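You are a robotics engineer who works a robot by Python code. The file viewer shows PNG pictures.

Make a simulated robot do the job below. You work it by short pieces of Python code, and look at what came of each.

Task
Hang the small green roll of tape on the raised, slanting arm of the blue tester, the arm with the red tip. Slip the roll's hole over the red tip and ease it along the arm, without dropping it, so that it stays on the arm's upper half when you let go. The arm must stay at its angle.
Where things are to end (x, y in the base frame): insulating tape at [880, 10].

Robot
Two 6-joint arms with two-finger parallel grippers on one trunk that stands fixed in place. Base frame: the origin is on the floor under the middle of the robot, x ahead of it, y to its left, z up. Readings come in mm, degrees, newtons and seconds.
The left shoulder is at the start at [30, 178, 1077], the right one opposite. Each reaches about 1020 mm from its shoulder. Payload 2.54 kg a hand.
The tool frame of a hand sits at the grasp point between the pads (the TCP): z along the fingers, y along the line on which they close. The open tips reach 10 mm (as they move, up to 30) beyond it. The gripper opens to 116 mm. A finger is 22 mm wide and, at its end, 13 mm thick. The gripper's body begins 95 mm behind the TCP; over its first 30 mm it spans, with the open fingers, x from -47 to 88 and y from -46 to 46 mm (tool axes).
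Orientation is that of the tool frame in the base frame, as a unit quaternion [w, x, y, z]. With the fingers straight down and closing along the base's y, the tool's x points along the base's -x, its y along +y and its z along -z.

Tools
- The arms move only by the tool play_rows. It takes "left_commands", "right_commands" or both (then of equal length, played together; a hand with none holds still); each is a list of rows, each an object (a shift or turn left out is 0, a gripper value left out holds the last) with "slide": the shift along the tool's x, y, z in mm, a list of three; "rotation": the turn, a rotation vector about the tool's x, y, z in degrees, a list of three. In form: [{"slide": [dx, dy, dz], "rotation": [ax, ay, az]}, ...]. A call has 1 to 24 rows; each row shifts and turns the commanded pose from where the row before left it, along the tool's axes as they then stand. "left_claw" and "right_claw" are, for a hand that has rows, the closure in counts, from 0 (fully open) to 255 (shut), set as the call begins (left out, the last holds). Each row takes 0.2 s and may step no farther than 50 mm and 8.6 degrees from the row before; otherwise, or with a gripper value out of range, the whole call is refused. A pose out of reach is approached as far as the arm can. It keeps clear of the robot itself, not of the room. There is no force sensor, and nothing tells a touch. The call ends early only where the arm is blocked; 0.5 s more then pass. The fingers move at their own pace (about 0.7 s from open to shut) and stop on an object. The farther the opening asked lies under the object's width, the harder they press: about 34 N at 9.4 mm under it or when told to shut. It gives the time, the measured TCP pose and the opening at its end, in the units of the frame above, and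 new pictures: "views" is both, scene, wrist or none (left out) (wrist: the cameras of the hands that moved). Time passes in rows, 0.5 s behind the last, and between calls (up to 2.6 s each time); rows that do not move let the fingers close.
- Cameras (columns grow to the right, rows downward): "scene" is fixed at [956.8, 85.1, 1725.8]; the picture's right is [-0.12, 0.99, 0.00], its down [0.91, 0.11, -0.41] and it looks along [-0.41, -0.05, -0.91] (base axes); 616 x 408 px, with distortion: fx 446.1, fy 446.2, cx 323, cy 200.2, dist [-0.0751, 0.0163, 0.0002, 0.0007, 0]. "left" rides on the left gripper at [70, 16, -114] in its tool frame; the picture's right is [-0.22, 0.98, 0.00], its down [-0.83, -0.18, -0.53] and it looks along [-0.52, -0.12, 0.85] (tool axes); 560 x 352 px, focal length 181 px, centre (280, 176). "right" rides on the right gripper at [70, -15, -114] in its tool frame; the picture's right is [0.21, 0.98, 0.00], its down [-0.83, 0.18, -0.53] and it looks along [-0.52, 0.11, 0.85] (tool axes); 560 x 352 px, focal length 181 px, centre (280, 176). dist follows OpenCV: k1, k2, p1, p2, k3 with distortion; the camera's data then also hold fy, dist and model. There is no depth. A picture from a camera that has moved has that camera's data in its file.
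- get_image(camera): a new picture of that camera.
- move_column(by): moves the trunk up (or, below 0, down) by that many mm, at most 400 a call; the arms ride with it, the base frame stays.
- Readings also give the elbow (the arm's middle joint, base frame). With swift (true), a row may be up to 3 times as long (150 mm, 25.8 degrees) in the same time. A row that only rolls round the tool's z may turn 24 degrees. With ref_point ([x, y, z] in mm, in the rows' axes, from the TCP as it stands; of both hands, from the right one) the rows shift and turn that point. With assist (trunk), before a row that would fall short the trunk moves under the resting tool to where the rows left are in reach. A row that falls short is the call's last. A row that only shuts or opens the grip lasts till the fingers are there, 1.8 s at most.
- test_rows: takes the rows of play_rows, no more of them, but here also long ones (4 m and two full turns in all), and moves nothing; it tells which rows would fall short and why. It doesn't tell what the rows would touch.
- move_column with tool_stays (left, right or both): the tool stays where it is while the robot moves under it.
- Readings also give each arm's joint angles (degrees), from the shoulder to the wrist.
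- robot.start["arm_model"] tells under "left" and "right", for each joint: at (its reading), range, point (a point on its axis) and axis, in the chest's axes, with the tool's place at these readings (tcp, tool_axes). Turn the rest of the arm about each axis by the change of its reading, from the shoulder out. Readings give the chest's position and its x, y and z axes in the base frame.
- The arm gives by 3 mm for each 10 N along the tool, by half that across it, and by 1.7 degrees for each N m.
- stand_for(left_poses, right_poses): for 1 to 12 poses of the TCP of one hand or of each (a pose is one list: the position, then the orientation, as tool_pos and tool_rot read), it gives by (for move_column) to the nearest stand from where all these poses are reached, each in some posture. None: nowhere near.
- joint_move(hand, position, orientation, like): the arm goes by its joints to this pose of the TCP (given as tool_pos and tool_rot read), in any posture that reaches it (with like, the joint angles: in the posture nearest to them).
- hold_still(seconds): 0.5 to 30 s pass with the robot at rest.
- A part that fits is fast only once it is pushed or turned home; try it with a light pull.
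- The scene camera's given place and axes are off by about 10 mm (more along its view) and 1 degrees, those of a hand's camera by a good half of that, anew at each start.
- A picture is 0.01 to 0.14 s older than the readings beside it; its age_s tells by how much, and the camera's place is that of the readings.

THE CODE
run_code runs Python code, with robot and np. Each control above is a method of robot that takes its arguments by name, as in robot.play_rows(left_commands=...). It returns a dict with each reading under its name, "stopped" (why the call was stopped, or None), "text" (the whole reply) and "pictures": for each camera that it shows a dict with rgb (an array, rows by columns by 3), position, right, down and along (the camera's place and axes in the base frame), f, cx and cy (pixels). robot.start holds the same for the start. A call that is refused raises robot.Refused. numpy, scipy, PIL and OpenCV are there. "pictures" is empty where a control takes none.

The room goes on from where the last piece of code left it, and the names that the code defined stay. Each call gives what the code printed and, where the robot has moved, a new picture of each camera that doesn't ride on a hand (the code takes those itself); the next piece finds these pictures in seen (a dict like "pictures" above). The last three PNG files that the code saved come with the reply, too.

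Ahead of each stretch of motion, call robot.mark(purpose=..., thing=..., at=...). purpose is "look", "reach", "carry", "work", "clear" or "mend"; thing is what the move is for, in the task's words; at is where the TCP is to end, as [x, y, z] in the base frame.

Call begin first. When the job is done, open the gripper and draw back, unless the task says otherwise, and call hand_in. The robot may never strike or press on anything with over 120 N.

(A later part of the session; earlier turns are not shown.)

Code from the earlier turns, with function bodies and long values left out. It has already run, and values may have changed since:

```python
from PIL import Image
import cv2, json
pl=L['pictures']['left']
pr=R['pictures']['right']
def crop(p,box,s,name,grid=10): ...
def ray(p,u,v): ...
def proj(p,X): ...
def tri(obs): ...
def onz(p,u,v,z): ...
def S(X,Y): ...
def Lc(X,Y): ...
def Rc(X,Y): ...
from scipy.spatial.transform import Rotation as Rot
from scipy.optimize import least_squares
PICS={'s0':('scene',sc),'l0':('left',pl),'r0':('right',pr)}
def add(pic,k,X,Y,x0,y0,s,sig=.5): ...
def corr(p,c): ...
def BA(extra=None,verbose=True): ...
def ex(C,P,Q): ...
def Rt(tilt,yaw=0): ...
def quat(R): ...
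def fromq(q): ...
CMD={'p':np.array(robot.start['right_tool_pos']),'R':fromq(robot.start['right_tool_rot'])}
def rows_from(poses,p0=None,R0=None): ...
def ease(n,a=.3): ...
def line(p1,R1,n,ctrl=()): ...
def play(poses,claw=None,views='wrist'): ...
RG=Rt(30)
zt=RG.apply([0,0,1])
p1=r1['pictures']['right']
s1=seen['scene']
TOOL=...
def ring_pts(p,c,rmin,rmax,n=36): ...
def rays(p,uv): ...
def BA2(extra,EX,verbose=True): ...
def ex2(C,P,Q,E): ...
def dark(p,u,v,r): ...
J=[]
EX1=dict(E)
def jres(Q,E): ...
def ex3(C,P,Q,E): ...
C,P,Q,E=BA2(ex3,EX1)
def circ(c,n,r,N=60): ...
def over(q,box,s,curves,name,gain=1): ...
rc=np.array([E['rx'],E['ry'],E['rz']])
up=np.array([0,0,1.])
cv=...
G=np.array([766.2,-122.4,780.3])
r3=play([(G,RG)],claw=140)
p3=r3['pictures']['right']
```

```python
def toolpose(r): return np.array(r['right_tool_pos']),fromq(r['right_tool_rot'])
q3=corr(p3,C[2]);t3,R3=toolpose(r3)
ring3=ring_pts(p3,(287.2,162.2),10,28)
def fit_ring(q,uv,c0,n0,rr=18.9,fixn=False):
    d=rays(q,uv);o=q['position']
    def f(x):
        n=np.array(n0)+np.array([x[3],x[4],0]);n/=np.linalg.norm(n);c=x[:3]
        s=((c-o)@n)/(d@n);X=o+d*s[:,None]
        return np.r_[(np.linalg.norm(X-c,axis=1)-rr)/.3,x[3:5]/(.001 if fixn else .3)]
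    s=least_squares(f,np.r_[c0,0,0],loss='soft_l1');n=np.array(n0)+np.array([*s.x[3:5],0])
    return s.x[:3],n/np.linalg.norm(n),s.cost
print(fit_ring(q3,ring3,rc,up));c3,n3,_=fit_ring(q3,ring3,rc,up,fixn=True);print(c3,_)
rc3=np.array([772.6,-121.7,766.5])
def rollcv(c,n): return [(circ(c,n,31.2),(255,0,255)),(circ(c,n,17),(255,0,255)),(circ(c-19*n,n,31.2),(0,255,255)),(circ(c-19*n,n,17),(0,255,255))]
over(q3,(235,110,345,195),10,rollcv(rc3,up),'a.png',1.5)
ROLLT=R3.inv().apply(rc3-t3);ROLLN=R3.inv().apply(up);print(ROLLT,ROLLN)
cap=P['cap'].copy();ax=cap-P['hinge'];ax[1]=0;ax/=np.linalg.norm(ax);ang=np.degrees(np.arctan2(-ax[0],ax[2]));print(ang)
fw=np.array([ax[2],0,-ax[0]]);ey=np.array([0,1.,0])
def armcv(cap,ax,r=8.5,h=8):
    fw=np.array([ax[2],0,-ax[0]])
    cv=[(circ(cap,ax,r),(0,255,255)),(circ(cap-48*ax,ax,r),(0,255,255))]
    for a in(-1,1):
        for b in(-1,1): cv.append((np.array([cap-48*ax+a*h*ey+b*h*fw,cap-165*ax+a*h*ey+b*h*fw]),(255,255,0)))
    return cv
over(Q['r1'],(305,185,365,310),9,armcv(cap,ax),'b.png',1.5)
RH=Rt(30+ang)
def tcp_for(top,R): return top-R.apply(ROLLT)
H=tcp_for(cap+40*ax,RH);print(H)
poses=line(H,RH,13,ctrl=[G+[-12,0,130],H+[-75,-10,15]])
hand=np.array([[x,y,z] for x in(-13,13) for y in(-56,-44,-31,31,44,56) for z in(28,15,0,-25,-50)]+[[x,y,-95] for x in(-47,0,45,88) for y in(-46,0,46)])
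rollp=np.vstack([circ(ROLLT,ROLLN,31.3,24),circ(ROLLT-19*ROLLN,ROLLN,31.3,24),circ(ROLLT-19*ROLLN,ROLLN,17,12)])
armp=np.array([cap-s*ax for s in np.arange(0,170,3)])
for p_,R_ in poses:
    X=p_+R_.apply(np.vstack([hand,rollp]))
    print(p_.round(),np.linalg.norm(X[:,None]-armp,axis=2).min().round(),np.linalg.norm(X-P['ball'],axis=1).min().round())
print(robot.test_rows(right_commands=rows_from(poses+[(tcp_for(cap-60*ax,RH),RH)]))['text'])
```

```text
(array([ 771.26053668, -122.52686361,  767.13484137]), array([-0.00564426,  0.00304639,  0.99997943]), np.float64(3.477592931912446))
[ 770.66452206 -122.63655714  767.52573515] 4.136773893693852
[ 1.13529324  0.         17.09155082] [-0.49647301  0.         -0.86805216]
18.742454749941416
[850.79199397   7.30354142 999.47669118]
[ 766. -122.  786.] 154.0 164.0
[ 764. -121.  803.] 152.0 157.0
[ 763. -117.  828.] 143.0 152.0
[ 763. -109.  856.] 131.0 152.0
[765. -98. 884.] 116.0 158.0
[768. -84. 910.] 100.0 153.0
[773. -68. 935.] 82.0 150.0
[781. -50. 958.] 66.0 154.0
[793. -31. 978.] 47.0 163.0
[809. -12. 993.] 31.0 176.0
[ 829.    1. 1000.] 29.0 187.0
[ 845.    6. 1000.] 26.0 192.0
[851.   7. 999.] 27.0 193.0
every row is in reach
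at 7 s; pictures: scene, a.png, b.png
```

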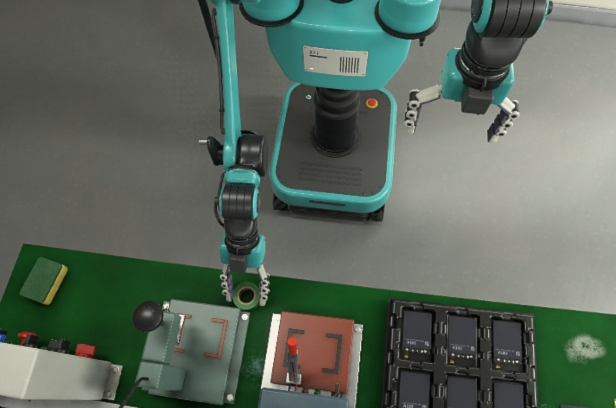

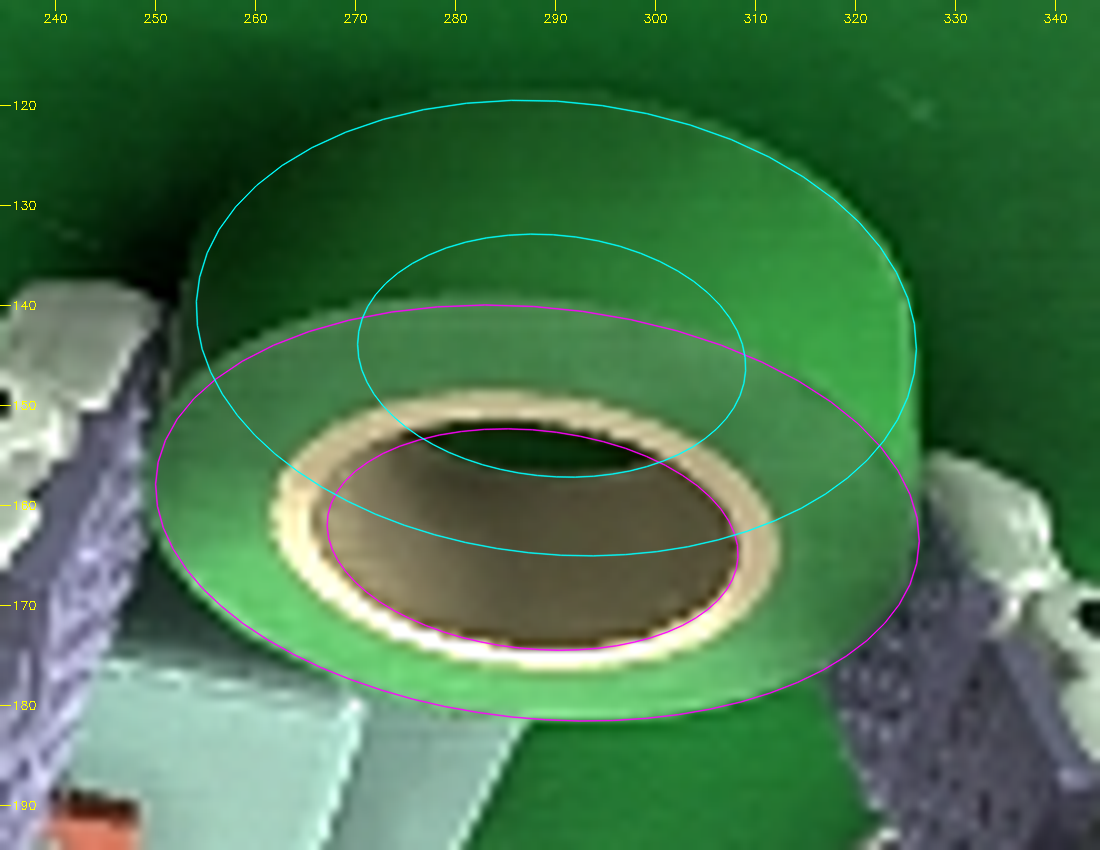

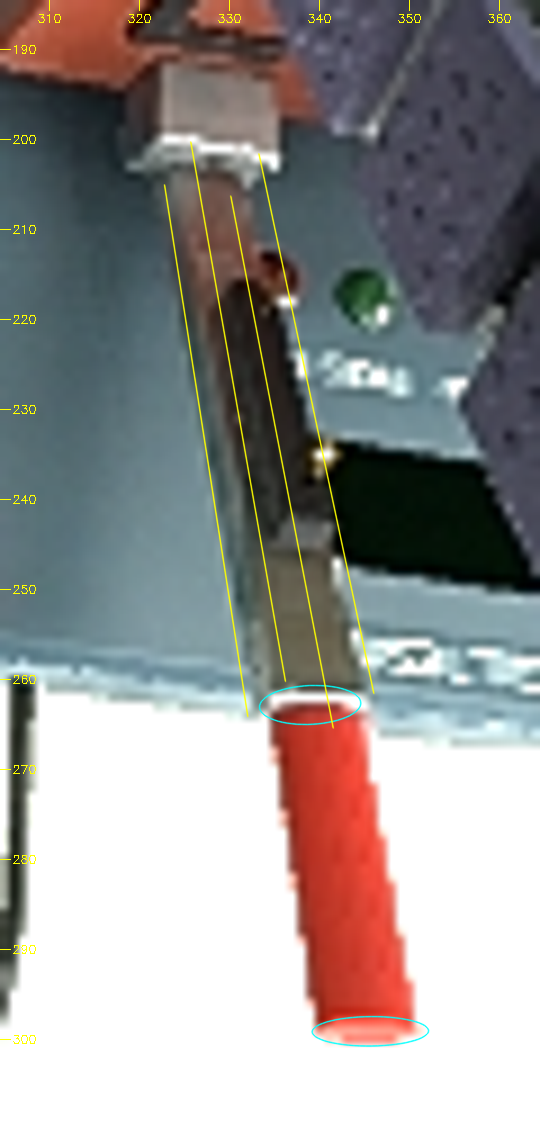

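```python
robot.mark(purpose='carry',thing='green roll of tape',at=H.round().tolist())
r4=play(poses)
p4=r4['pictures']['right'];q4=corr(p4,C[2]);t4,R4=toolpose(r4)
top4=t4+R4.apply(ROLLT);n4=R4.apply(ROLLN)
Image.fromarray(p4['rgb']).resize((1400,880),Image.BICUBIC).save('r.png')
over(q4,(235,10,345,195),6,rollcv(top4,n4)+armcv(cap,ax,7.5,7),'a.png',1.2)
s4=robot.get_image(camera='scene')['pictures']['scene']
over(corr(s4,C[0]),(240,280,340,400),9,rollcv(top4,n4)[:2]+armcv(cap,ax,7.5,7)[:1],'b.png')
```

```text
stopped None t 9.6 pos [851.3, 7.8, 1000.2] cmd [850.8   7.3 999.5] rot err [0.05 0.07 0.1 ] open 61.2 joints [-16.3, 48.8, 0.0, 116.2, -17.8, 43.7, 24.1] chest [3.1, 0.2, 1077.0]
at 10 s; pictures: scene, r.png, a.png, b.png
```

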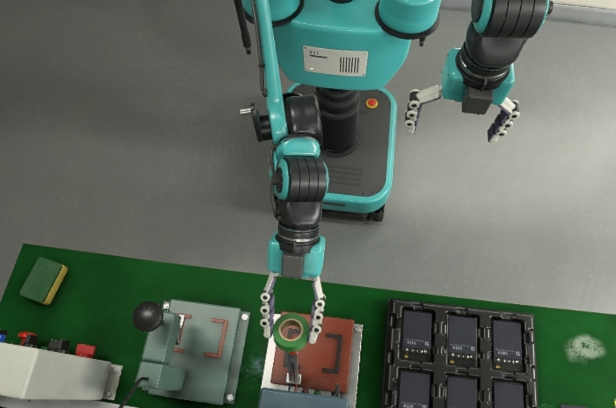

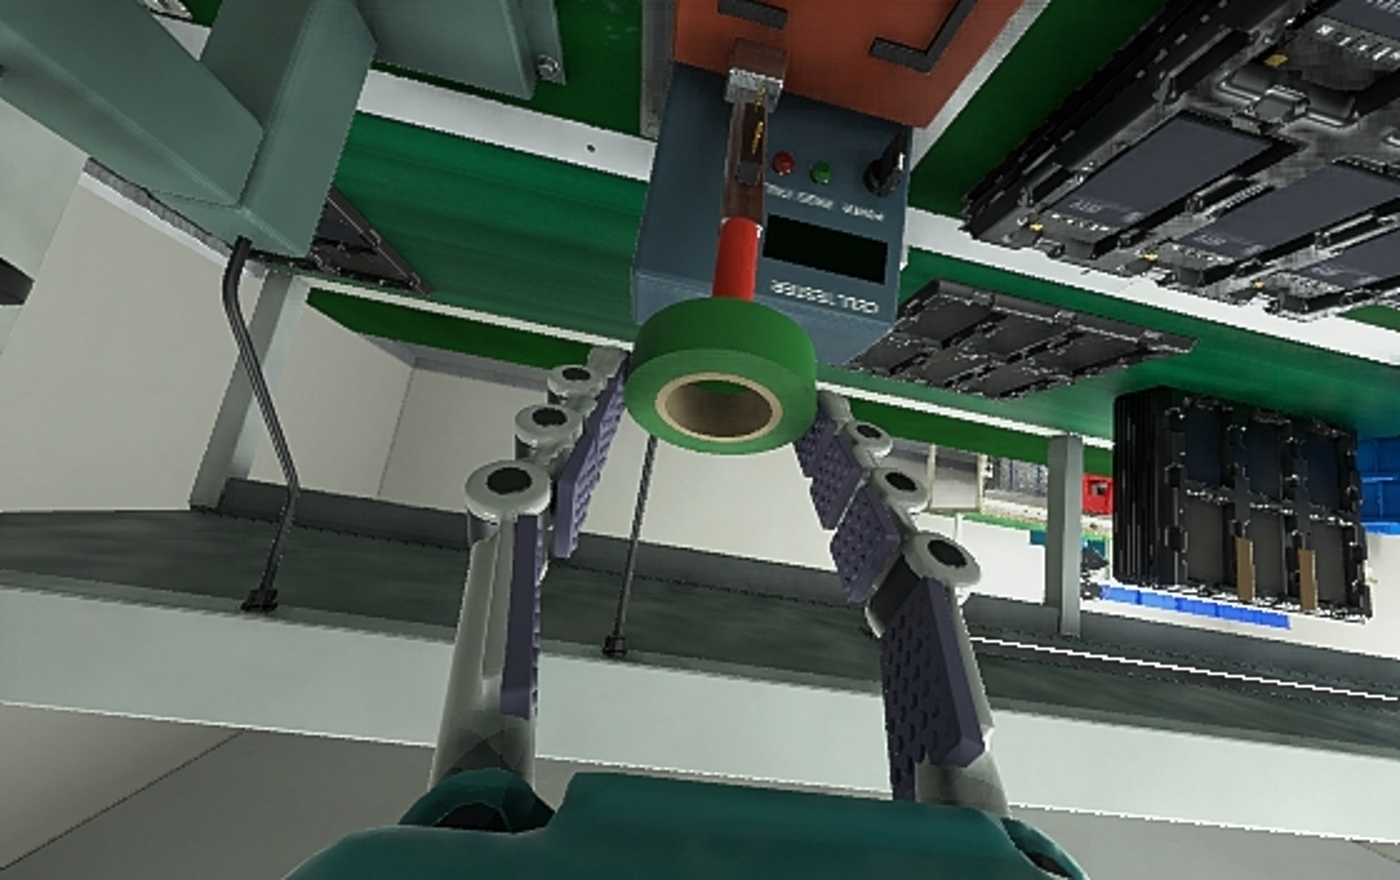

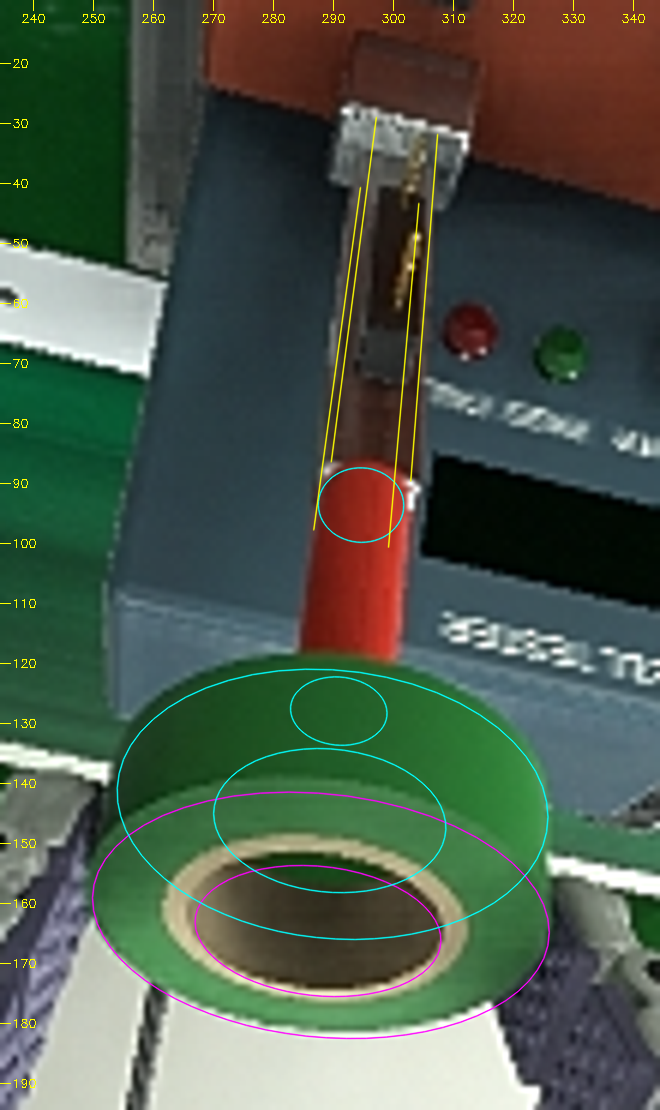

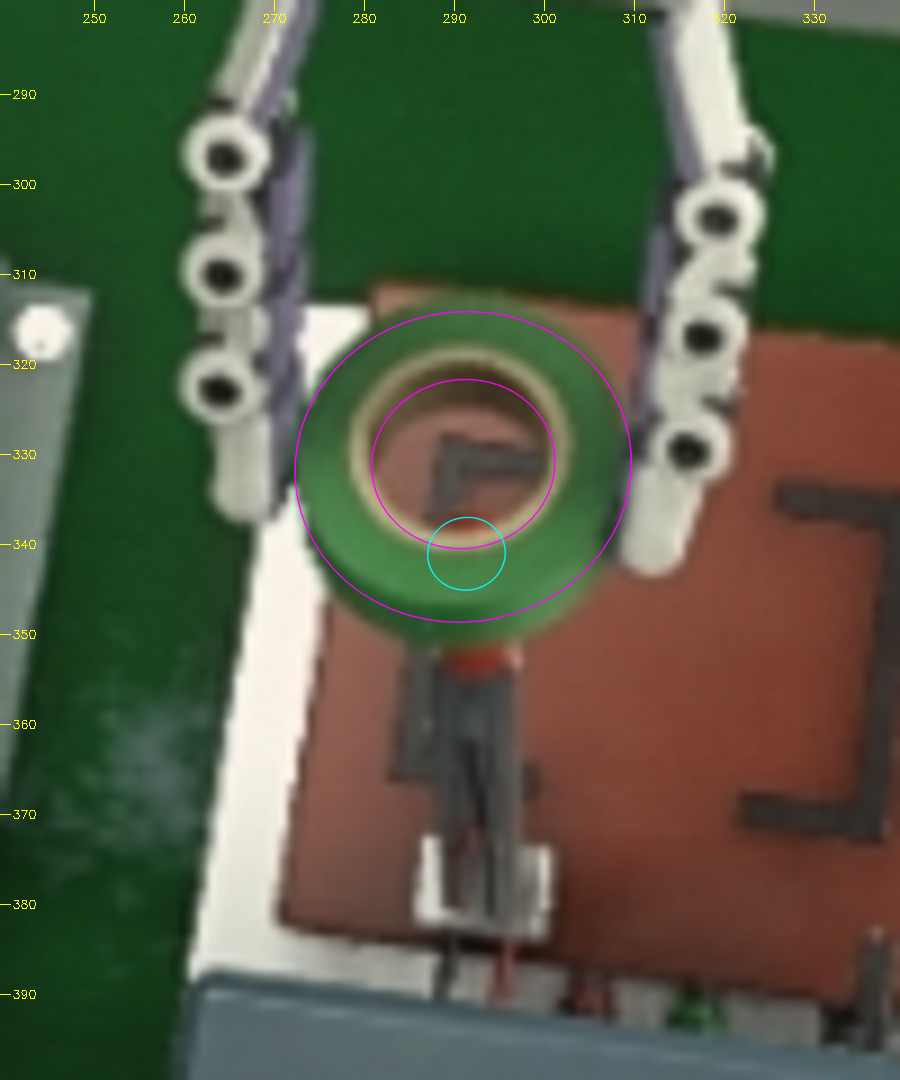

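```python
l4=robot.get_image(camera='left')['pictures']['left']
def bright(p,g): q=dict(p);q['rgb']=(255*(p['rgb']/255.)**g).astype(np.uint8);return q
crop(bright(p4,.65),(270,10,340,125),10,'a.png')
crop(bright(p1,.6),(310,190,360,275),13,'b.png')
crop(bright(l4,.7),(195,205,275,285),12,'c.png')
```

```text
at 10 s; pictures: a.png, b.png, c.png
```

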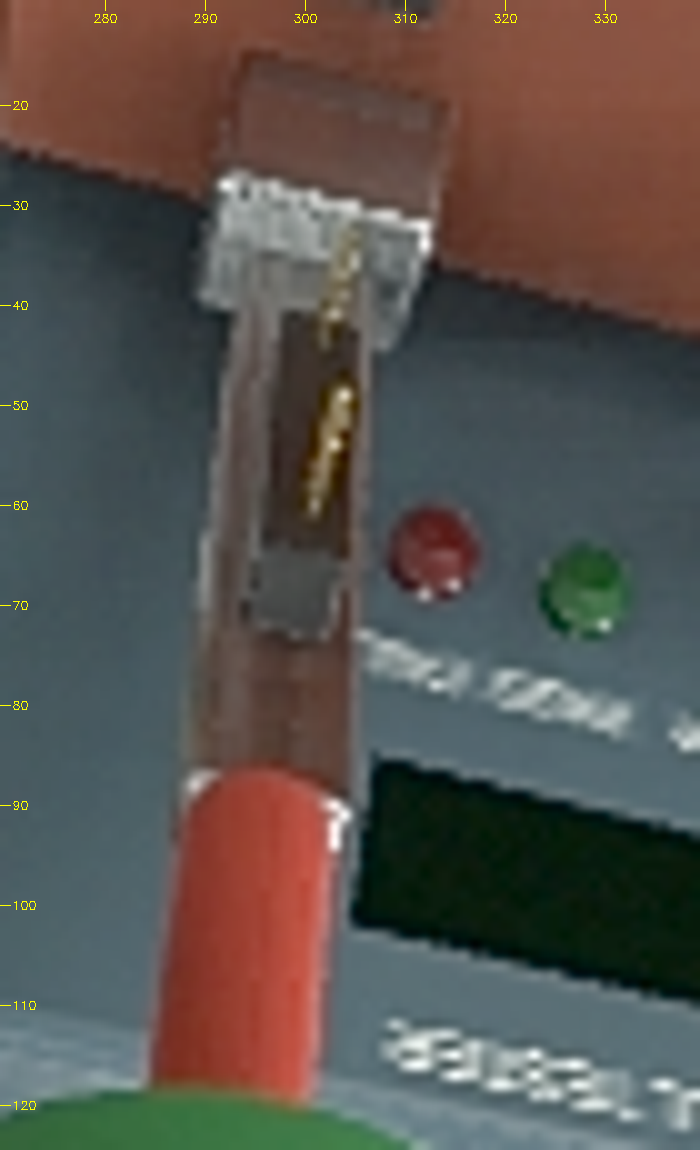

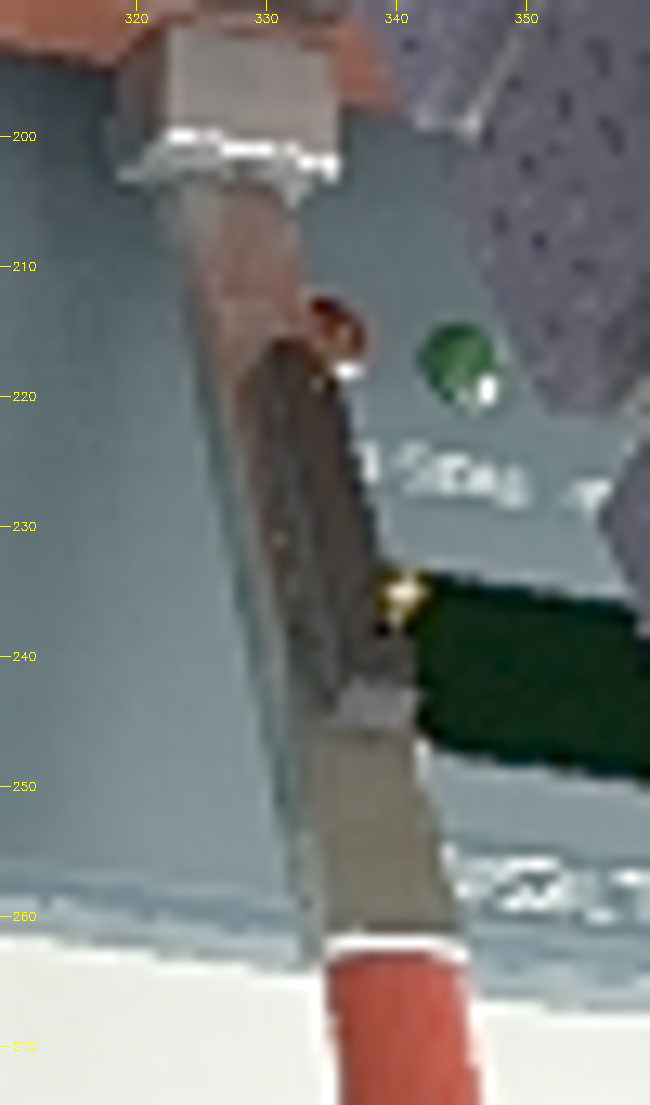

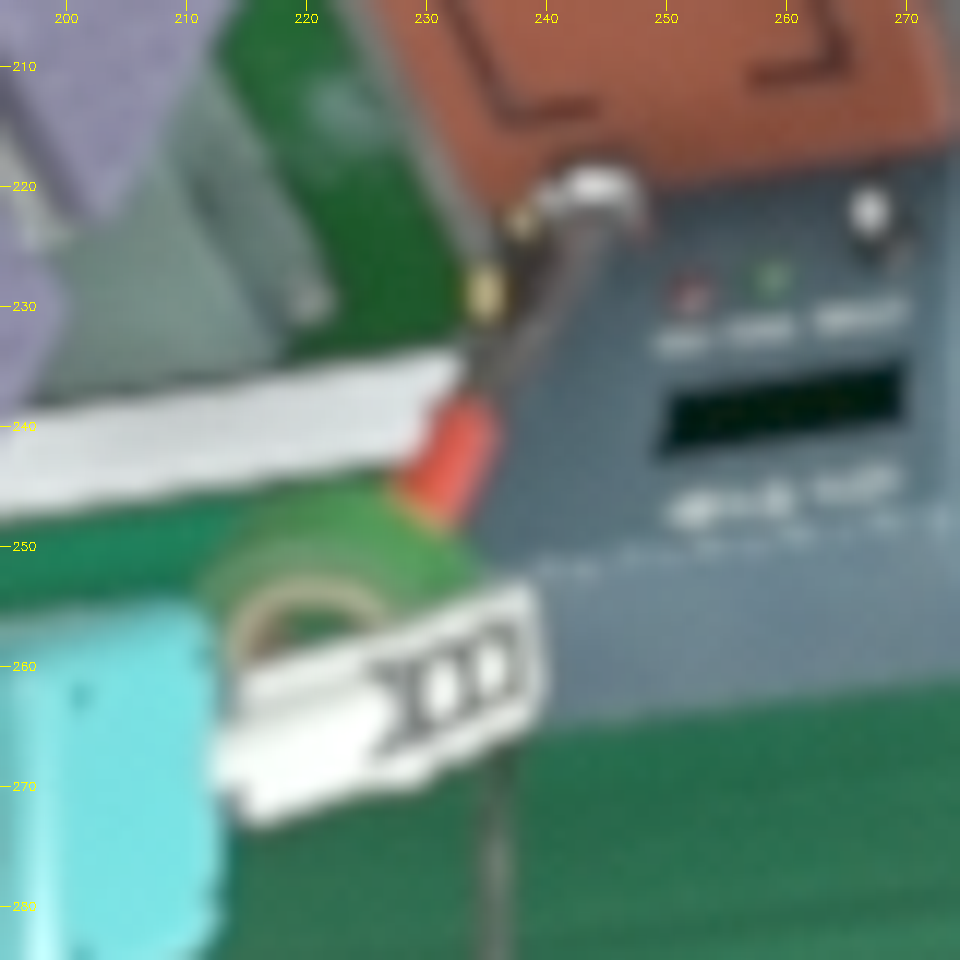

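```python
PICS['r4']=('right',p4);PICS['s4']=('scene',s4);PICS['r3']=('right',p3)
TOOL['r4']=(t4,R4,61.2)
a4=(270,10,10);a1=(310,190,13)
for k,u4,u1,sg in[('blkO1',(258,548),(345,680),.6),('blkO2',(345,558),(415,688),.6),('blkI1',(245,628),(328,725),.7),('blkI2',(330,640),(400,733),.7),
  ('blkB1',(281,312),(277,340),.8),('lampR',(435,550),(332,332),.5),('lampG',(587,588),(458,362),.5),('hT1',(222,178),(167,135),.6),('hT2',(430,228),(338,165),.6),
  ('bar1',(190,778),(328,940),.6),('bar2',(350,803),(466,948),.6),('pintip',(345,392),(405,590),.7)]:
    add('r4',k,*u4,*a4,sg);add('r1',k,*u1,*a1,sg)
add('r4','screwG2',548,68,0,0,2.5,.7);add('r4','LR',926,61,0,0,2.5,1.)
add('l0','lampG',772,277,195,205,12,.6);add('r0','lampG',595,705,260,165,10,.7)
J.append(('r4','r4','2',1,[dark(p4,X/2.5-.5,Y/2.5-.5,r)[:2] for X,Y,r in[(575,374,9),(547,417,12),(509,481,15),(869,431,9),(900,482,11),(946,552,14)]]))
J.append(('s4','r4','2',-1,[dark(s4,240+X/9-.5,280+Y/9-.5,4)[:2] for X,Y in[(220,390),(222,274),(225,158),(688,451),(702,338),(717,219)]]))
ring4=ring_pts(p4,(287.2,162.2),10,28);ringS=ring_pts(s4,(290.5,329.2),7,15)
EX2=dict(E)
for j in range(3): EX2['yj%d2'%j]=44.;EX2['zj%d2'%j]=2-24.*j
EX2.update(tx=1.,ty=0.,tz=15.,na=0.,nb=0.)
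def rollT(E):
    n=Rot.from_rotvec(np.radians([E['na'],E['nb'],0])).apply(ROLLN);return np.array([E['tx'],E['ty'],E['tz']]),n
def ex4(C,P,Q,E):
    c,n=rollT(E);c=t4+R4.apply(c);n=R4.apply(n);r=[ex3(C,P,Q,E),[E['na']/2,E['nb']/2]]
    for k,uv in(('r4',ring4),('s4',ringS)):
        o=Q[k]['position'];d=rays(Q[k],uv[::2]);s=((c-o)@n)/(d@n);X=o+d*s[:,None]
        r.append((np.linalg.norm(X-c,axis=1)-E['rr'])/(s/Q[k]['f']*.5))
    return np.concatenate(r)
C,P,Q,E=BA2(ex4,EX2)
for x in jres(Q,E)[-2:]:print((x*.6).round(1))
cap=P['cap']
for k in['redbase','bar1','bar2','blkI1','blkI2','blkO1','blkO2','blkB1','pin','pintip','hT1','hT2','hinge']:
    d=P[k]-cap;print(k,'s',round(-d@ax,1),'fw',round(d@fw,1),'y',round(d[1],1))
c,n=rollT(E);d=t4+R4.apply(c)-cap;print('roll top',d@ax,d@fw,d[1],R4.apply(n),ax)
```

```text
cost 160.84340106469253 429
[[ -3.96 -14.55 -25.03  -0.38  -0.64  -0.14]
 [  0.6   -7.02   1.45   0.41  -0.04  -0.21]
 [ -4.95  -1.8   -0.07  -0.39  -0.31  -0.17]]
{'hw': (np.float64(10.5), np.float64(0.2)), 'zt0': (np.float64(9.0), np.float64(0.9)), 'zb0': (np.float64(-13.8), np.float64(1.1)), 'yb0': (np.float64(59.2), np.float64(0.5)), 'zt1': (np.float64(20.3), np.float64(1.2)), 'zb1': (np.float64(-1.7), np.float64(1.2)), 'yb1': (np.float64(47.1), np.float64(0.5)), 'rx': (np.float64(773.4), np.float64(0.9)), 'ry': (np.float64(-122.9), np.float64(0.3)), 'rz': (np.float64(766.3), np.float64(1.0)), 'rr': (np.float64(19.4), np.float64(0.1)), 'xj0': (np.float64(12.6), np.float64(0.5)), 'yj00': (np.float64(70.1), np.float64(0.4)), 'zj00': (np.float64(-18.0), np.float64(1.0)), 'yj01': (np.float64(57.9), np.float64(0.4)), 'zj01': (np.float64(-5.8), np.float64(1.1)), 'xj1': (np.float64(12.6), np.float64(0.5)), 'yj10': (np.float64(70.7), np.float64(0.4)), 'zj10': (np.float64(-41.9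), np.float64(0.9)), 'yj11': (np.float64(58.4), np.float64(0.4)), 'zj11': (np.float64(-30.0), np.float64(1.0)), 'xj2': (np.float64(12.4), np.float64(0.5)), 'yj20': (np.float64(71.5), np.float64(0.4)), 'zj20': (np.float64(-65.7), np.float64(0.9)), 'yj21': (np.float64(59.1), np.float64(0.4)), 'zj21': (np.float64(-53.7), np.float64(0.9)), 'yj02': (np.float64(43.7), np.float64(0.4)), 'zj02': (np.float64(1.9), np.float64(1.1)), 'yj12': (np.float64(44.5), np.float64(0.4)), 'zj12': (np.float64(-22.2), np.float64(1.0)), 'yj22': (np.float64(44.8), np.float64(0.4)), 'zj22': (np.float64(-47.2), np.float64(0.9)), 'tx': (np.float64(0.1), np.float64(0.3)), 'ty': (np.float64(0.2), np.float64(0.2)), 'tz': (np.float64(13.1), np.float64(0.8)), 'na': (np.float64(-4.4), np.float64(1.0)), 'nb': (np.float64(-13.1), np.float64(0.6))}
LL [908.1 -15.  771.7] [1.3 0.9 1.2] [('s0', [0.4, -0.3]), ('l0', [0.0, 0.3]), ('r0', [0.0, -0.0]), ('r1', [-1.1, 0.6])]
LR [907.4  93.  771.7] [1.3 0.8 1.2] [('s0', [-0.4, -0.1]), ('l0', [0.1, -0.3]), ('r0', [-0.1, -0.1]), ('r4', [0.6, 1.1])]
UL [835.5 -15.1 771.8] [1.3 0.9 1.2] [('s0', [-0.0, 0.1]), ('l0', [0.1, -0.0]), ('r0', [-0.1, -0.2])]
UR [835.5  92.5 771.8] [1.2 0.8 1.2] [('s0', [-0.2, 0.2]), ('l0', [0.2, -0.3]), ('r0', [-0.1, 0.2]), ('r1', [0.3, -0.7])]
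ball [ 871.2 -241.2  986.4] [1.  0.9 1.6] [('s0', [-0.0, -0.0]), ('r0', [0.1, -0.0])]
bar1 [884.7  -1.  903.6] [1.7 0.6 1. ] [('r4', [-0.4, 0.2]), ('r1', [0.7, -0.3])]
bar2 [883.8  15.6 902.6] [1.7 0.7 1. ] [('r4', [-0.3, 0.1]), ('r1', [0.5, -0.2])]
blkB1 [904.9   2.1 826.5] [2.4 0.9 2. ] [('r4', [0.1, -0.0]), ('r1', [-0.1, 0.1])]
blkI1 [892.9   2.9 878.6] [1.9 0.8 1.3] [('r4', [-0.1, 0.1]), ('r1', [0.2, -0.1])]
blkI2 [891.8  12.1 878.4] [2.  0.8 1.3] [('r4', [-0.2, 0.1]), ('r1', [0.3, -0.1])]
blkO1 [886.7   2.3 874.1] [1.7 0.6 1.2] [('r4', [-0.1, 0.0]), ('r1', [0.1, -0.1])]
blkO2 [885.5  11.3 873.8] [1.7 0.7 1.2] [('r4', [-0.2, 0.1]), ('r1', [0.4, -0.2])]
boxL [959.5 -37.5 897.4] [1.8 1.6 3. ] [('s0', [0.2, 0.0]), ('l0', [-0.2, -0.4]), ('r0', [-0.3, 0.4])]
boxR [958.6 117.  895. ] [1.8 1.5 3. ] [('s0', [-0.2, 0.2]), ('l0', [-0.4, -0.4]), ('r0', [0.8, 0.2])]
cap [876.1   7.9 949.7] [0.9 0.6 0.8] [('s0', [-0.3, -0.0]), ('l0', [0.5, -0.1]), ('r0', [-0.2, -0.1]), ('r1', [0.1, 0.1])]
gLR [ 909.4 -156.2  771.8] [1.4 0.9 1.7] [('s0', [-0.1, -0.0]), ('r0', [0.1, 0.0]), ('r1', [0.2, -0.0])]
gUR [ 836.5 -156.2  772.9] [1.3 0.8 1.7] [('s0', [-0.2, -0.1]), ('r0', [-0.1, 0.4]), ('r1', [0.4, -0.3])]
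hT1 [922.   -7.3 791.3] [2.1 0.8 1.9] [('r4', [0.1, -0.0]), ('r1', [-0.1, 0.1])]
hT2 [921.   20.7 791.4] [2.1 0.9 1.9] [('r4', [-0.1, 0.0]), ('r1', [0.2, -0.1])]
hinge [931.5   7.7 786.8] [2.1 1.7 4. ] [('s0', [-0.0, -0.3]), ('l0', [0.9, 0.5]), ('r0', [-0.6, -0.2])]
lampG [955.3  58.5 807.2] [2.1 0.9 1.6] [('r4', [-0.4, 0.2]), ('r1', [0.7, -0.3]), ('l0', [-0.2, -0.0]), ('r0', [-0.0, -0.3])]
lampR [955.6  35.1 806.6] [2.3 0.9 1.7] [('r4', [0.0, -0.0]), ('r1', [-0.0, 0.0])]
pin [882.    6.8 865.1] [2.1 1.1 1.6] [('l0', [0.3, -0.3]), ('r0', [-0.1, -0.2]), ('r1', [-0.5, 0.9])]
pintip [876.4   7.  863.6] [1.8 0.8 1.5] [('r4', [-0.5, 0.2]), ('r1', [1.0, -0.4])]
plUL [798.3 -39.9 767.9] [1.1 0.6 1.1] [('s0', [0.0, -0.2]), ('l0', [0.1, 0.6]), ('r0', [0.3, 0.6]), ('r1', [-0.1, -0.4])]
plUR [797.8 118.4 767.9] [1.1 0.9 1.1] [('s0', [-0.2, 0.2]), ('l0', [-0.3, 0.3]), ('r0', [0.6, 0.6]), ('r1', [0.2, -0.3])]
redbase [888.8   7.9 904. ] [1.6 1.2 1.4] [('s0', [0.0, -0.3]), ('l0', [0.2, 0.6]), ('r0', [-0.6, 0.2]), ('r1', [0.2, -0.3])]
roll [ 773.1 -123.1  765. ] [1.3 1.1 2.8] [('s0', [0.1, -0.0]), ('r0', [-0.1, 0.0])]
screwG [ 819.3 -121.5  757.6] [1.3 0.7 1.4] [('s0', [-0.4, 0.0]), ('r0', [-0.0, -0.1]), ('r1', [0.3, 0.0])]
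screwG0 [ 816.8 -303.1  753.9] [1.4 1.5 3. ] [('s0', [0.4, 0.0]), ('r0', [-0.6, 0.1])]
screwG2 [ 986.5 -121.5  755.5] [1.4 0.7 1.3] [('s0', [-0.3, -0.1]), ('l0', [-0.4, -0.3]), ('r0', [-0.2, -0.3]), ('r1', [0.2, -0.0]), ('r4', [0.5, 0.3])]
tcorner [ 718.2 -702.8  747.1] [1.3 2.5 2.9] [('s0', [0.1, 0.2]), ('r0', [0.1, -0.2]), ('l0', [-0.6, 0.4])]
[ 0.9  0.7  0.6  0.4  1.1  1.6  0.5  0.8  0.3  0.7  3.3 -1. ]
[-0.2  0.9 -0.4  1.  -0.2  0.5  0.4  1.2  0.5  1.1  0.3  0.7]
redbase s 47.4 fw -2.7 y -0.1
bar1 s 46.5 fw -6.7 y -9.0
bar2 s 47.1 fw -7.8 y 7.6
blkI1 s 72.8 fw -7.0 y -5.0
blkI2 s 72.6 fw -8.0 y 4.2
blkO1 s 75.1 fw -14.2 y -5.6
blkO2 s 75.0 fw -15.5 y 3.4
blkB1 s 126.0 fw -12.4 y -5.9
pin s 82.0 fw -21.6 y -1.1
pintip s 81.7 fw -27.3 y -0.9
hT1 s 164.8 fw -7.5 y -15.2
hT2 s 164.4 fw -8.4 y 12.7
hinge s 172.1 fw 0.1 y -0.2
roll top 44.28571196336673 -0.8067935422114116 0.0895665812958315 [-0.52835672 -0.07087791  0.8460588 ] [-0.32131476  0.          0.94697245]
at 10 s; pictures: none, as the robot has not moved
```

```python
def ring_pts2(p,guess,w,n=36):
    im=p['rgb'].astype(np.float32);g=np.minimum(im[...,0],im[...,1]*1.05);c=guess.mean(0);out=[]
    for u0 in guess:
        d=(u0-c)/np.linalg.norm(u0-c);r=np.arange(-w,w,.1);uv=(u0+r[:,None]*d).astype(np.float32)
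        val=cv2.remap(g,uv[None,:,0].copy(),uv[None,:,1].copy(),cv2.INTER_CUBIC)[0];ww=np.clip(val-.85*val.max(),0,None)
        out.append(u0+d*(ww*r).sum()/ww.sum())
    return np.array(out)
a=np.linspace(0,2*np.pi,36,endpoint=False)
ringS=ring_pts2(s4,np.c_[290.5+11.3*np.cos(a),329.2+10.3*np.sin(a)],2)
ring4=ring_pts2(p4,proj(q3,circ(c3,up,18.9,37)[:-1]),3)
J[-2][4][5]=(377.8,220.2)
EX3=dict(E);EX3.update(na=0,nb=0)
C,P,Q,E=BA2(ex4,EX3,verbose=False)
print(C.round(2),{k:round(E[k],1) for k in('tx','ty','tz','na','nb','rr','rx','ry','rz')},(ex4(C,P,Q,E)[-36:]).round(1))
for x in jres(Q,E)[-2:]:print((x*.6).round(1))
cap=P['cap'];print(cap)
for k in['redbase','bar1','bar2','blkI1','blkI2','blkO1','blkO2','blkB1','pin','pintip','hT1','hT2','hinge']:
    d=P[k]-cap;print(k,'s',round(-d@ax,1),'fw',round(d@fw,1),'y',round(d[1],1))
c,n=rollT(E);top4=t4+R4.apply(c);n4=R4.apply(n);d=top4-cap;print('roll top',d@ax,d@fw,d[1],n4,ax)
over(Q['r4'],(235,60,345,195),8,rollcv(top4,n4)+armcv(cap,ax,7.5,8),'a.png',1.2)
over(Q['s4'],(260,300,330,390),11,rollcv(top4,n4)+armcv(cap,ax,7.5,7)[:2],'b.png')
```

```text
[[ -4.86 -12.04 -25.73  -0.18  -0.57  -0.13]
 [  0.57  -6.71   0.75   0.47  -0.06  -0.21]
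 [ -5.03  -1.45  -0.67  -0.34  -0.27  -0.13]] {'tx': np.float64(2.7), 'ty': np.float64(-0.6), 'tz': np.float64(15.3), 'na': np.float64(0.4), 'nb': np.float64(-0.1), 'rr': np.float64(18.9), 'rx': np.float64(772.3), 'ry': np.float64(-122.9), 'rz': np.float64(767.2)} [-0.5  0.3 -0.8  0.6  0.6 -0.2 -0.  -0.   0.5 -0.3 -0.2  0.3 -0.1 -0.3
  0.4  0.3  0.1  0.3 -0.3 -0.2 -0.3 -0.2  0.2  0.2 -0.1 -0.1 -0.1 -0.2
 -0.2 -0.5 -0.3  0.1  0.2 -0.  -0.1 -0.2]
[ 0.9  0.6  0.7  0.4  0.8 -0.1  0.5  0.7  0.3  0.6  0.3  1. ]
[-0.2  0.8 -0.3  0.8 -0.4  0.7  0.6  1.   0.7  0.9  0.7  1. ]
[875.74141813   7.87816858 950.14007619]
redbase s 47.4 fw -2.8 y -0.1
bar1 s 46.4 fw -7.0 y -8.9
bar2 s 47.0 fw -8.2 y 7.7
blkI1 s 72.7 fw -7.3 y -4.9
blkI2 s 72.5 fw -8.4 y 4.3
blkO1 s 75.0 fw -14.6 y -5.5
blkO2 s 74.9 fw -15.9 y 3.5
blkB1 s 125.9 fw -12.8 y -5.8
pin s 81.8 fw -21.8 y -1.1
pintip s 81.5 fw -27.8 y -0.8
hT1 s 164.6 fw -8.0 y -15.1
hT2 s 164.2 fw -8.9 y 12.9
hinge s 171.7 fw -0.4 y -0.2
roll top 40.633865705754644 -1.812731714005494 -0.6959062373232525 [-0.32571604  0.00608343  0.94544807] [-0.32131476  0.          0.94697245]
at 10 s; pictures: a.png, b.png
```

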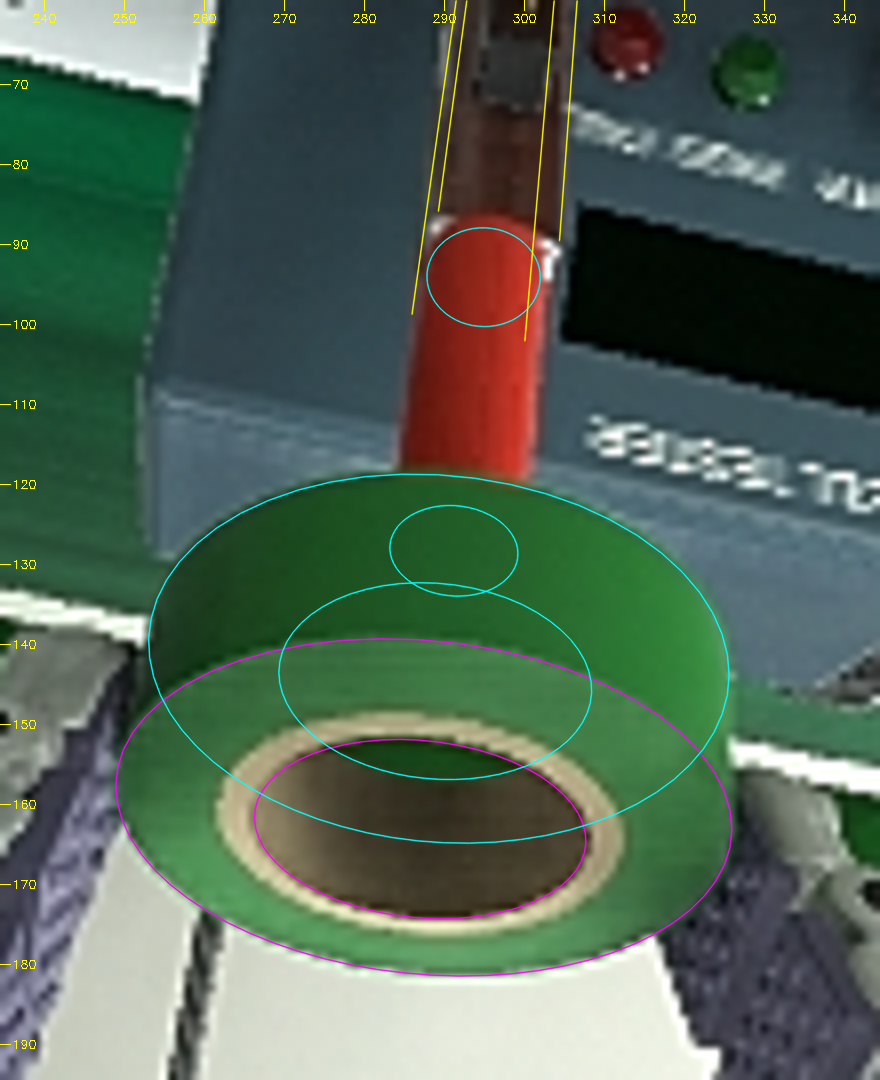

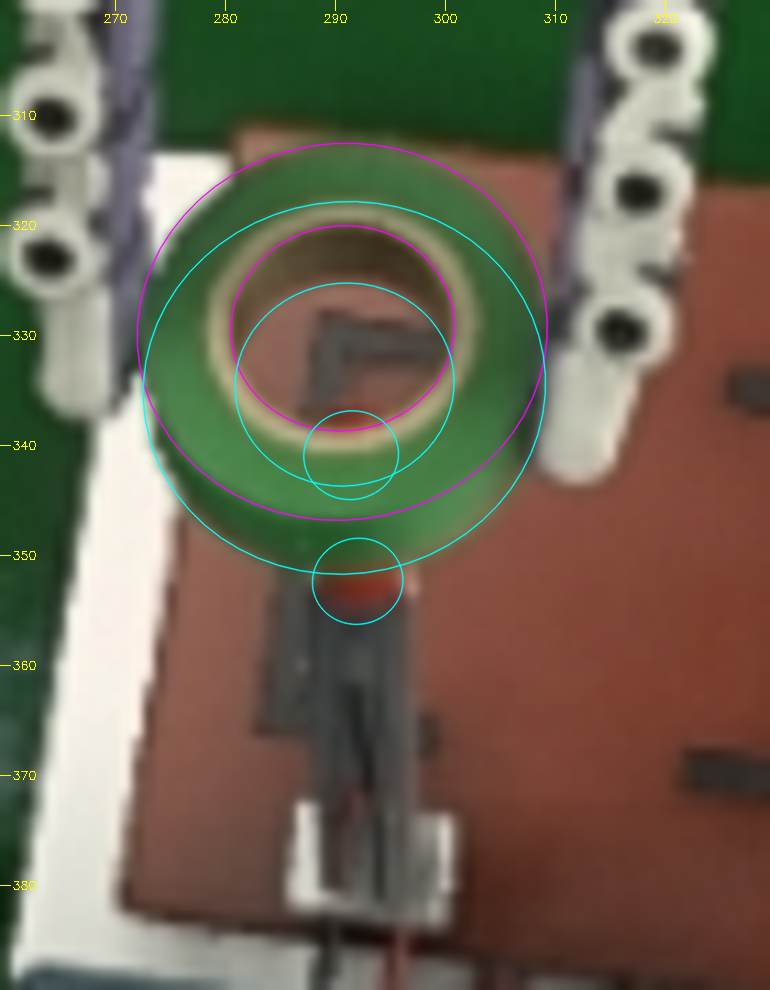

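```python
ROLLT,ROLLN=rollT(E)
M=CMD['p']-85.5*ax-1.0*fw
robot.mark(purpose='carry',thing='green roll of tape',at=(M-16*ax).round().tolist())
r5=play(line(M,RH,11))
p5=r5['pictures']['right'];q5=corr(p5,C[2]);t5,R5=toolpose(r5)
top5=t5+R5.apply(ROLLT);n5=R5.apply(ROLLN);d=top5-cap;print('roll top s',-d@ax,d@fw,d[1])
def seg(a,b,col): return (np.array([a,b]),col)
extra=[seg(P['blkO1'],P['blkO2'],(255,0,0)),seg(P['blkI1'],P['blkI2'],(255,0,0)),seg(P['pintip'],P['pintip']+12*fw,(0,0,255))]
a=over(q5,(240,50,340,270),5,rollcv(top5,n5)+armcv(cap,ax,7.5,7)[:2]+extra,'a.png',1.3)
crop(bright(p5,.65),(265,50,330,135),13,'c.png')
s5=robot.get_image(camera='scene')['pictures']['scene']
over(corr(s5,C[0]),(255,310,330,400),11,rollcv(top5,n5)[:2]+armcv(cap,ax,7.5,7)[:1],'b.png')
```

```text
stopped None t 12.1 pos [875.9, 6.6, 919.2] cmd [877.3   7.3 918.2] rot err [0.05 0.07 0.1 ] open 61.2 joints [-15.7, 59.6, 0.0, 121.6, -17.1, 43.5, 23.2] chest [3.3, 0.3, 1077.0]
roll top s 43.97524600385851 -4.543705113766335 -1.8959062373232527
at 12 s; pictures: scene, a.png, c.png, b.png
```

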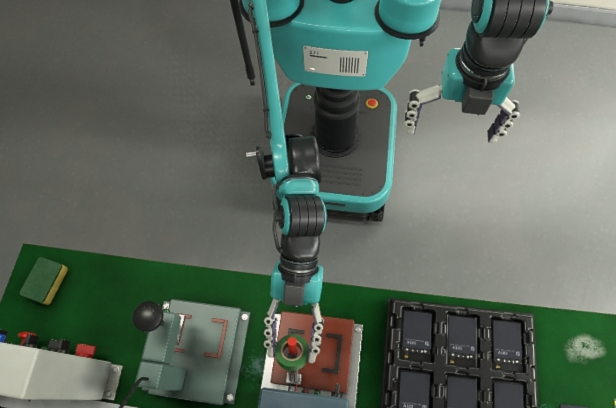

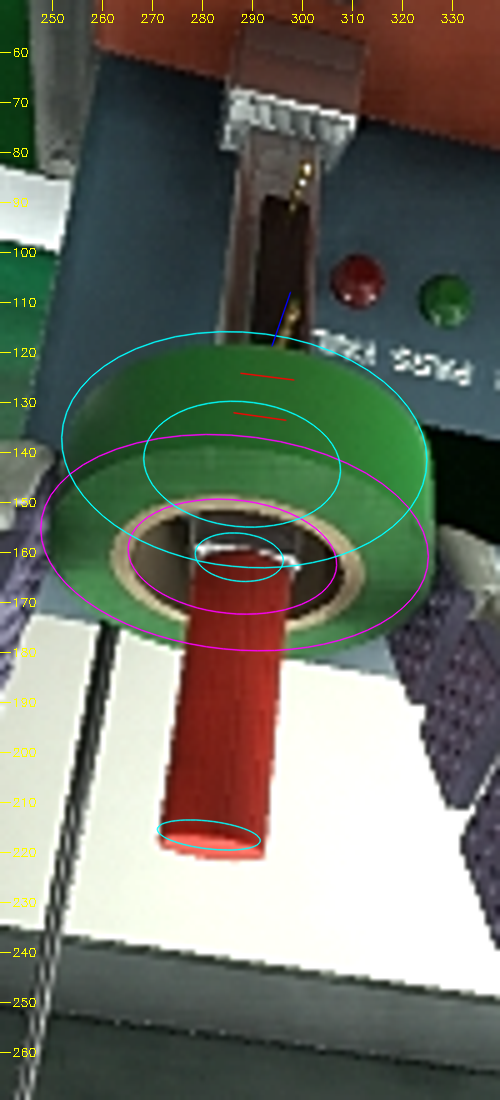

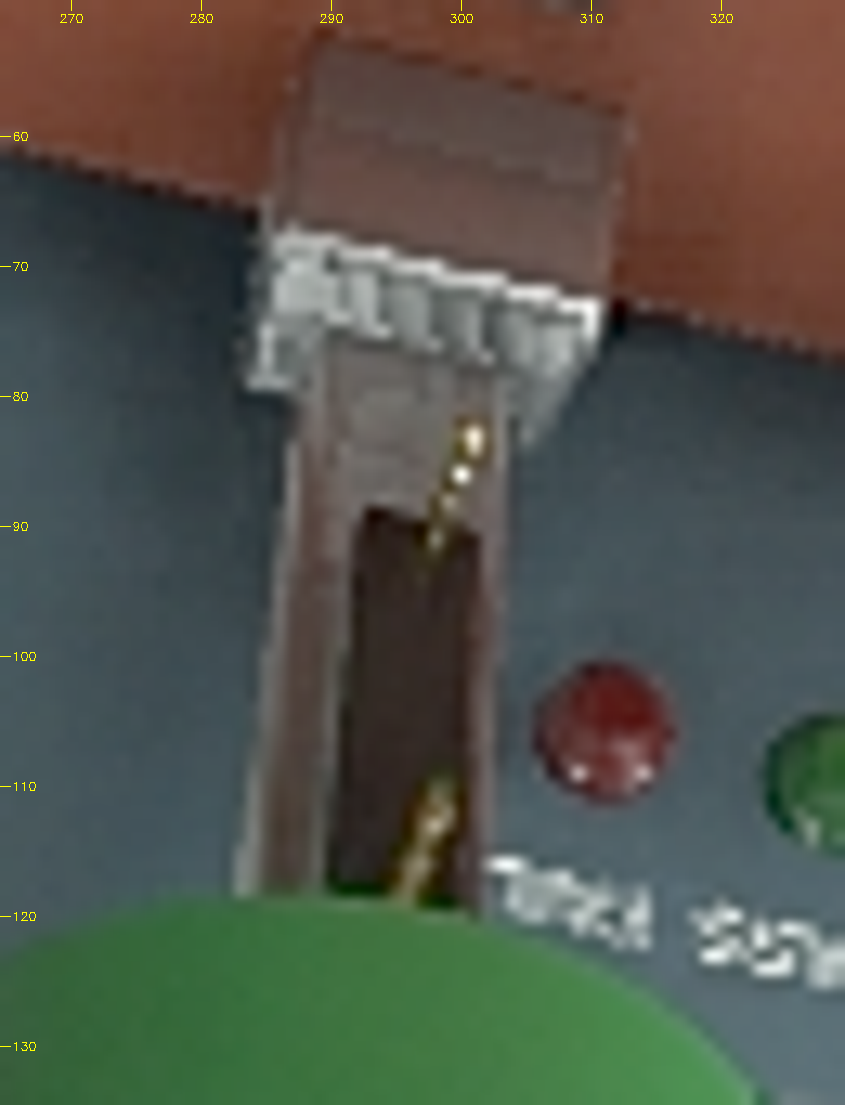

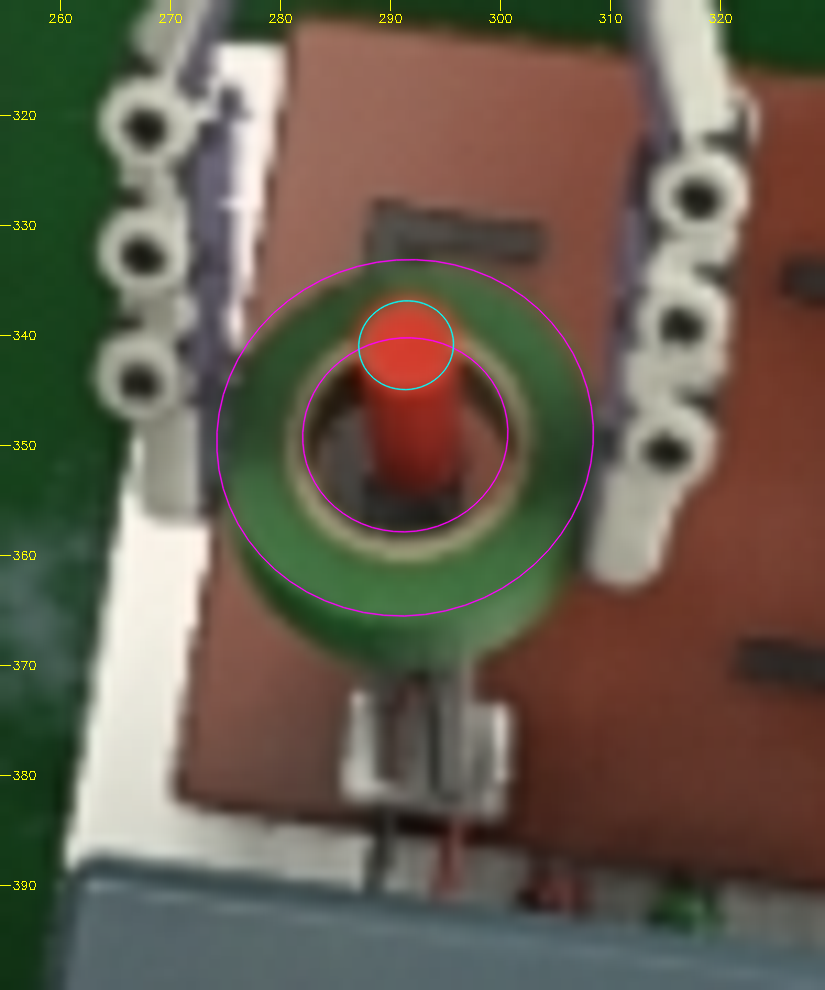

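```python
def c5(X,Y): return (265+X/13-.5,50+Y/13-.5)
def c5a(X,Y): return (240+X/5-.5,50+Y/5-.5)
F5={'lampR':c5(605,732),'hT1':c5(278,235),'hT2':c5(598,305),'blkB1':c5(366,508),'pintip':c5(445,788),'bar1':c5a(196,547),'bar2':c5a(300,566),'cap':c5a(212,848),'lampG':c5a(445,300)}
def pnp(q,F):
    def f(c):
        qq=corr(q,c);return np.r_[np.concatenate([(proj(qq,P[k])[0]-uv)/.6 for k,uv in F.items()]),c[:3]/1.5,c[3:]/.2]
    s=least_squares(f,np.zeros(6));print('pnp',s.x.round(2),(s.fun[:-6]*.6).round(1));return corr(q,s.x)
qq5=pnp(q5,F5)
ring5=ring_pts2(p5,ring4,2.5);print('ring shift px',np.abs(ring5-ring4).mean())
def B(q): return np.c_[q['right'],q['down'],q['along']]
cC=B(Q['r4']).T@(top4-Q['r4']['position']);nC=B(Q['r4']).T@n4
top5=qq5['position']+B(qq5)@cC;n5=B(qq5)@nC
def sfw(X): d=X-cap;return np.array([-d@ax,d@fw,d[1]]).round(1)
print('roll top',sfw(top5),'bottom',sfw(top5-19*n5),n5)
def c4(X,Y): return (270+X/10-.5,10+Y/10-.5)
print('upper pin tip',sfw(tri([(qq5,*c5(446,778)),(Q['r4'],*c4(346,385)),(Q['r1'],310+410/13-.5,190+588/13-.5)])[0]))
print('lower pin tip',sfw(tri([(qq5,*c5(476,418)),(Q['r4'],*c4(352,226))])[0]),'base',sfw(tri([(qq5,*c5(428,578)),(Q['r4'],*c4(325,345))])[0]))
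def onfw(q,uv,f_):
    o,d=ray(q,*uv);return o+d*((f_-(o-cap)@fw)/(d@fw))
print('upper pin base',sfw(onfw(Q['r4'],c4(312,518),-15)),'lower base',sfw(onfw(qq5,c5(428,578),-15)))
def ony(q,uv,y):
    o,d=ray(q,*uv);return o+d*((y-o[1])/d[1])
print('bar back edge',[sfw(ony(Q['r1'],(310+X/13-.5,190+Y/13-.5),cap[1]-8.6)) for X,Y in[(290,950),(243,650),(200,400)]])
print('scene ring centre',sfw(fit_ring(corr(s5,C[0]),ring_pts2(s5,proj(corr(s5,C[0]),circ(top5,n5,18.9,37)[:-1]),2)[[i for i in range(36) if proj(corr(s5,C[0]),circ(top5,n5,18.9,37))[i,1]>345]],top5,n5,fixn=True)[0]))
over(qq5,(240,75,340,230),7,rollcv(top5,n5)+armcv(cap,ax,7.5,7)[:2]+extra,'a.png',1.3)
```

```text
pnp [-0.7  -2.02  0.4   0.07  0.03 -0.07] [ 0.4 -0.8 -0.   0.2 -0.   0.5 -0.3  0.4 -0.3  0.3  0.3 -0.1 -0.2 -1.3
  0.   0.6  0.2 -0.1]
ring shift px 0.14283764323820908
roll top [45.  -3.5 -1.5] bottom [64.  -3.4 -1.6] [-0.32559774  0.00679108  0.945484  ]
upper pin tip [ 81.5 -28.3  -1.1]
lower pin tip [122.5 -24.6  -0.3] base [119.  -13.9  -0.3]
upper pin base [ 82.3 -15.    0. ] lower base [117.5 -15.   -0.6]
bar back edge [array([49.7,  6.4, -8.6]), array([88.7,  6.5, -8.6]), array([128.5,   7.7,  -8.6])]
scene ring centre [44.9 -3.7 -1.1]
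at 12 s; pictures: a.png
```

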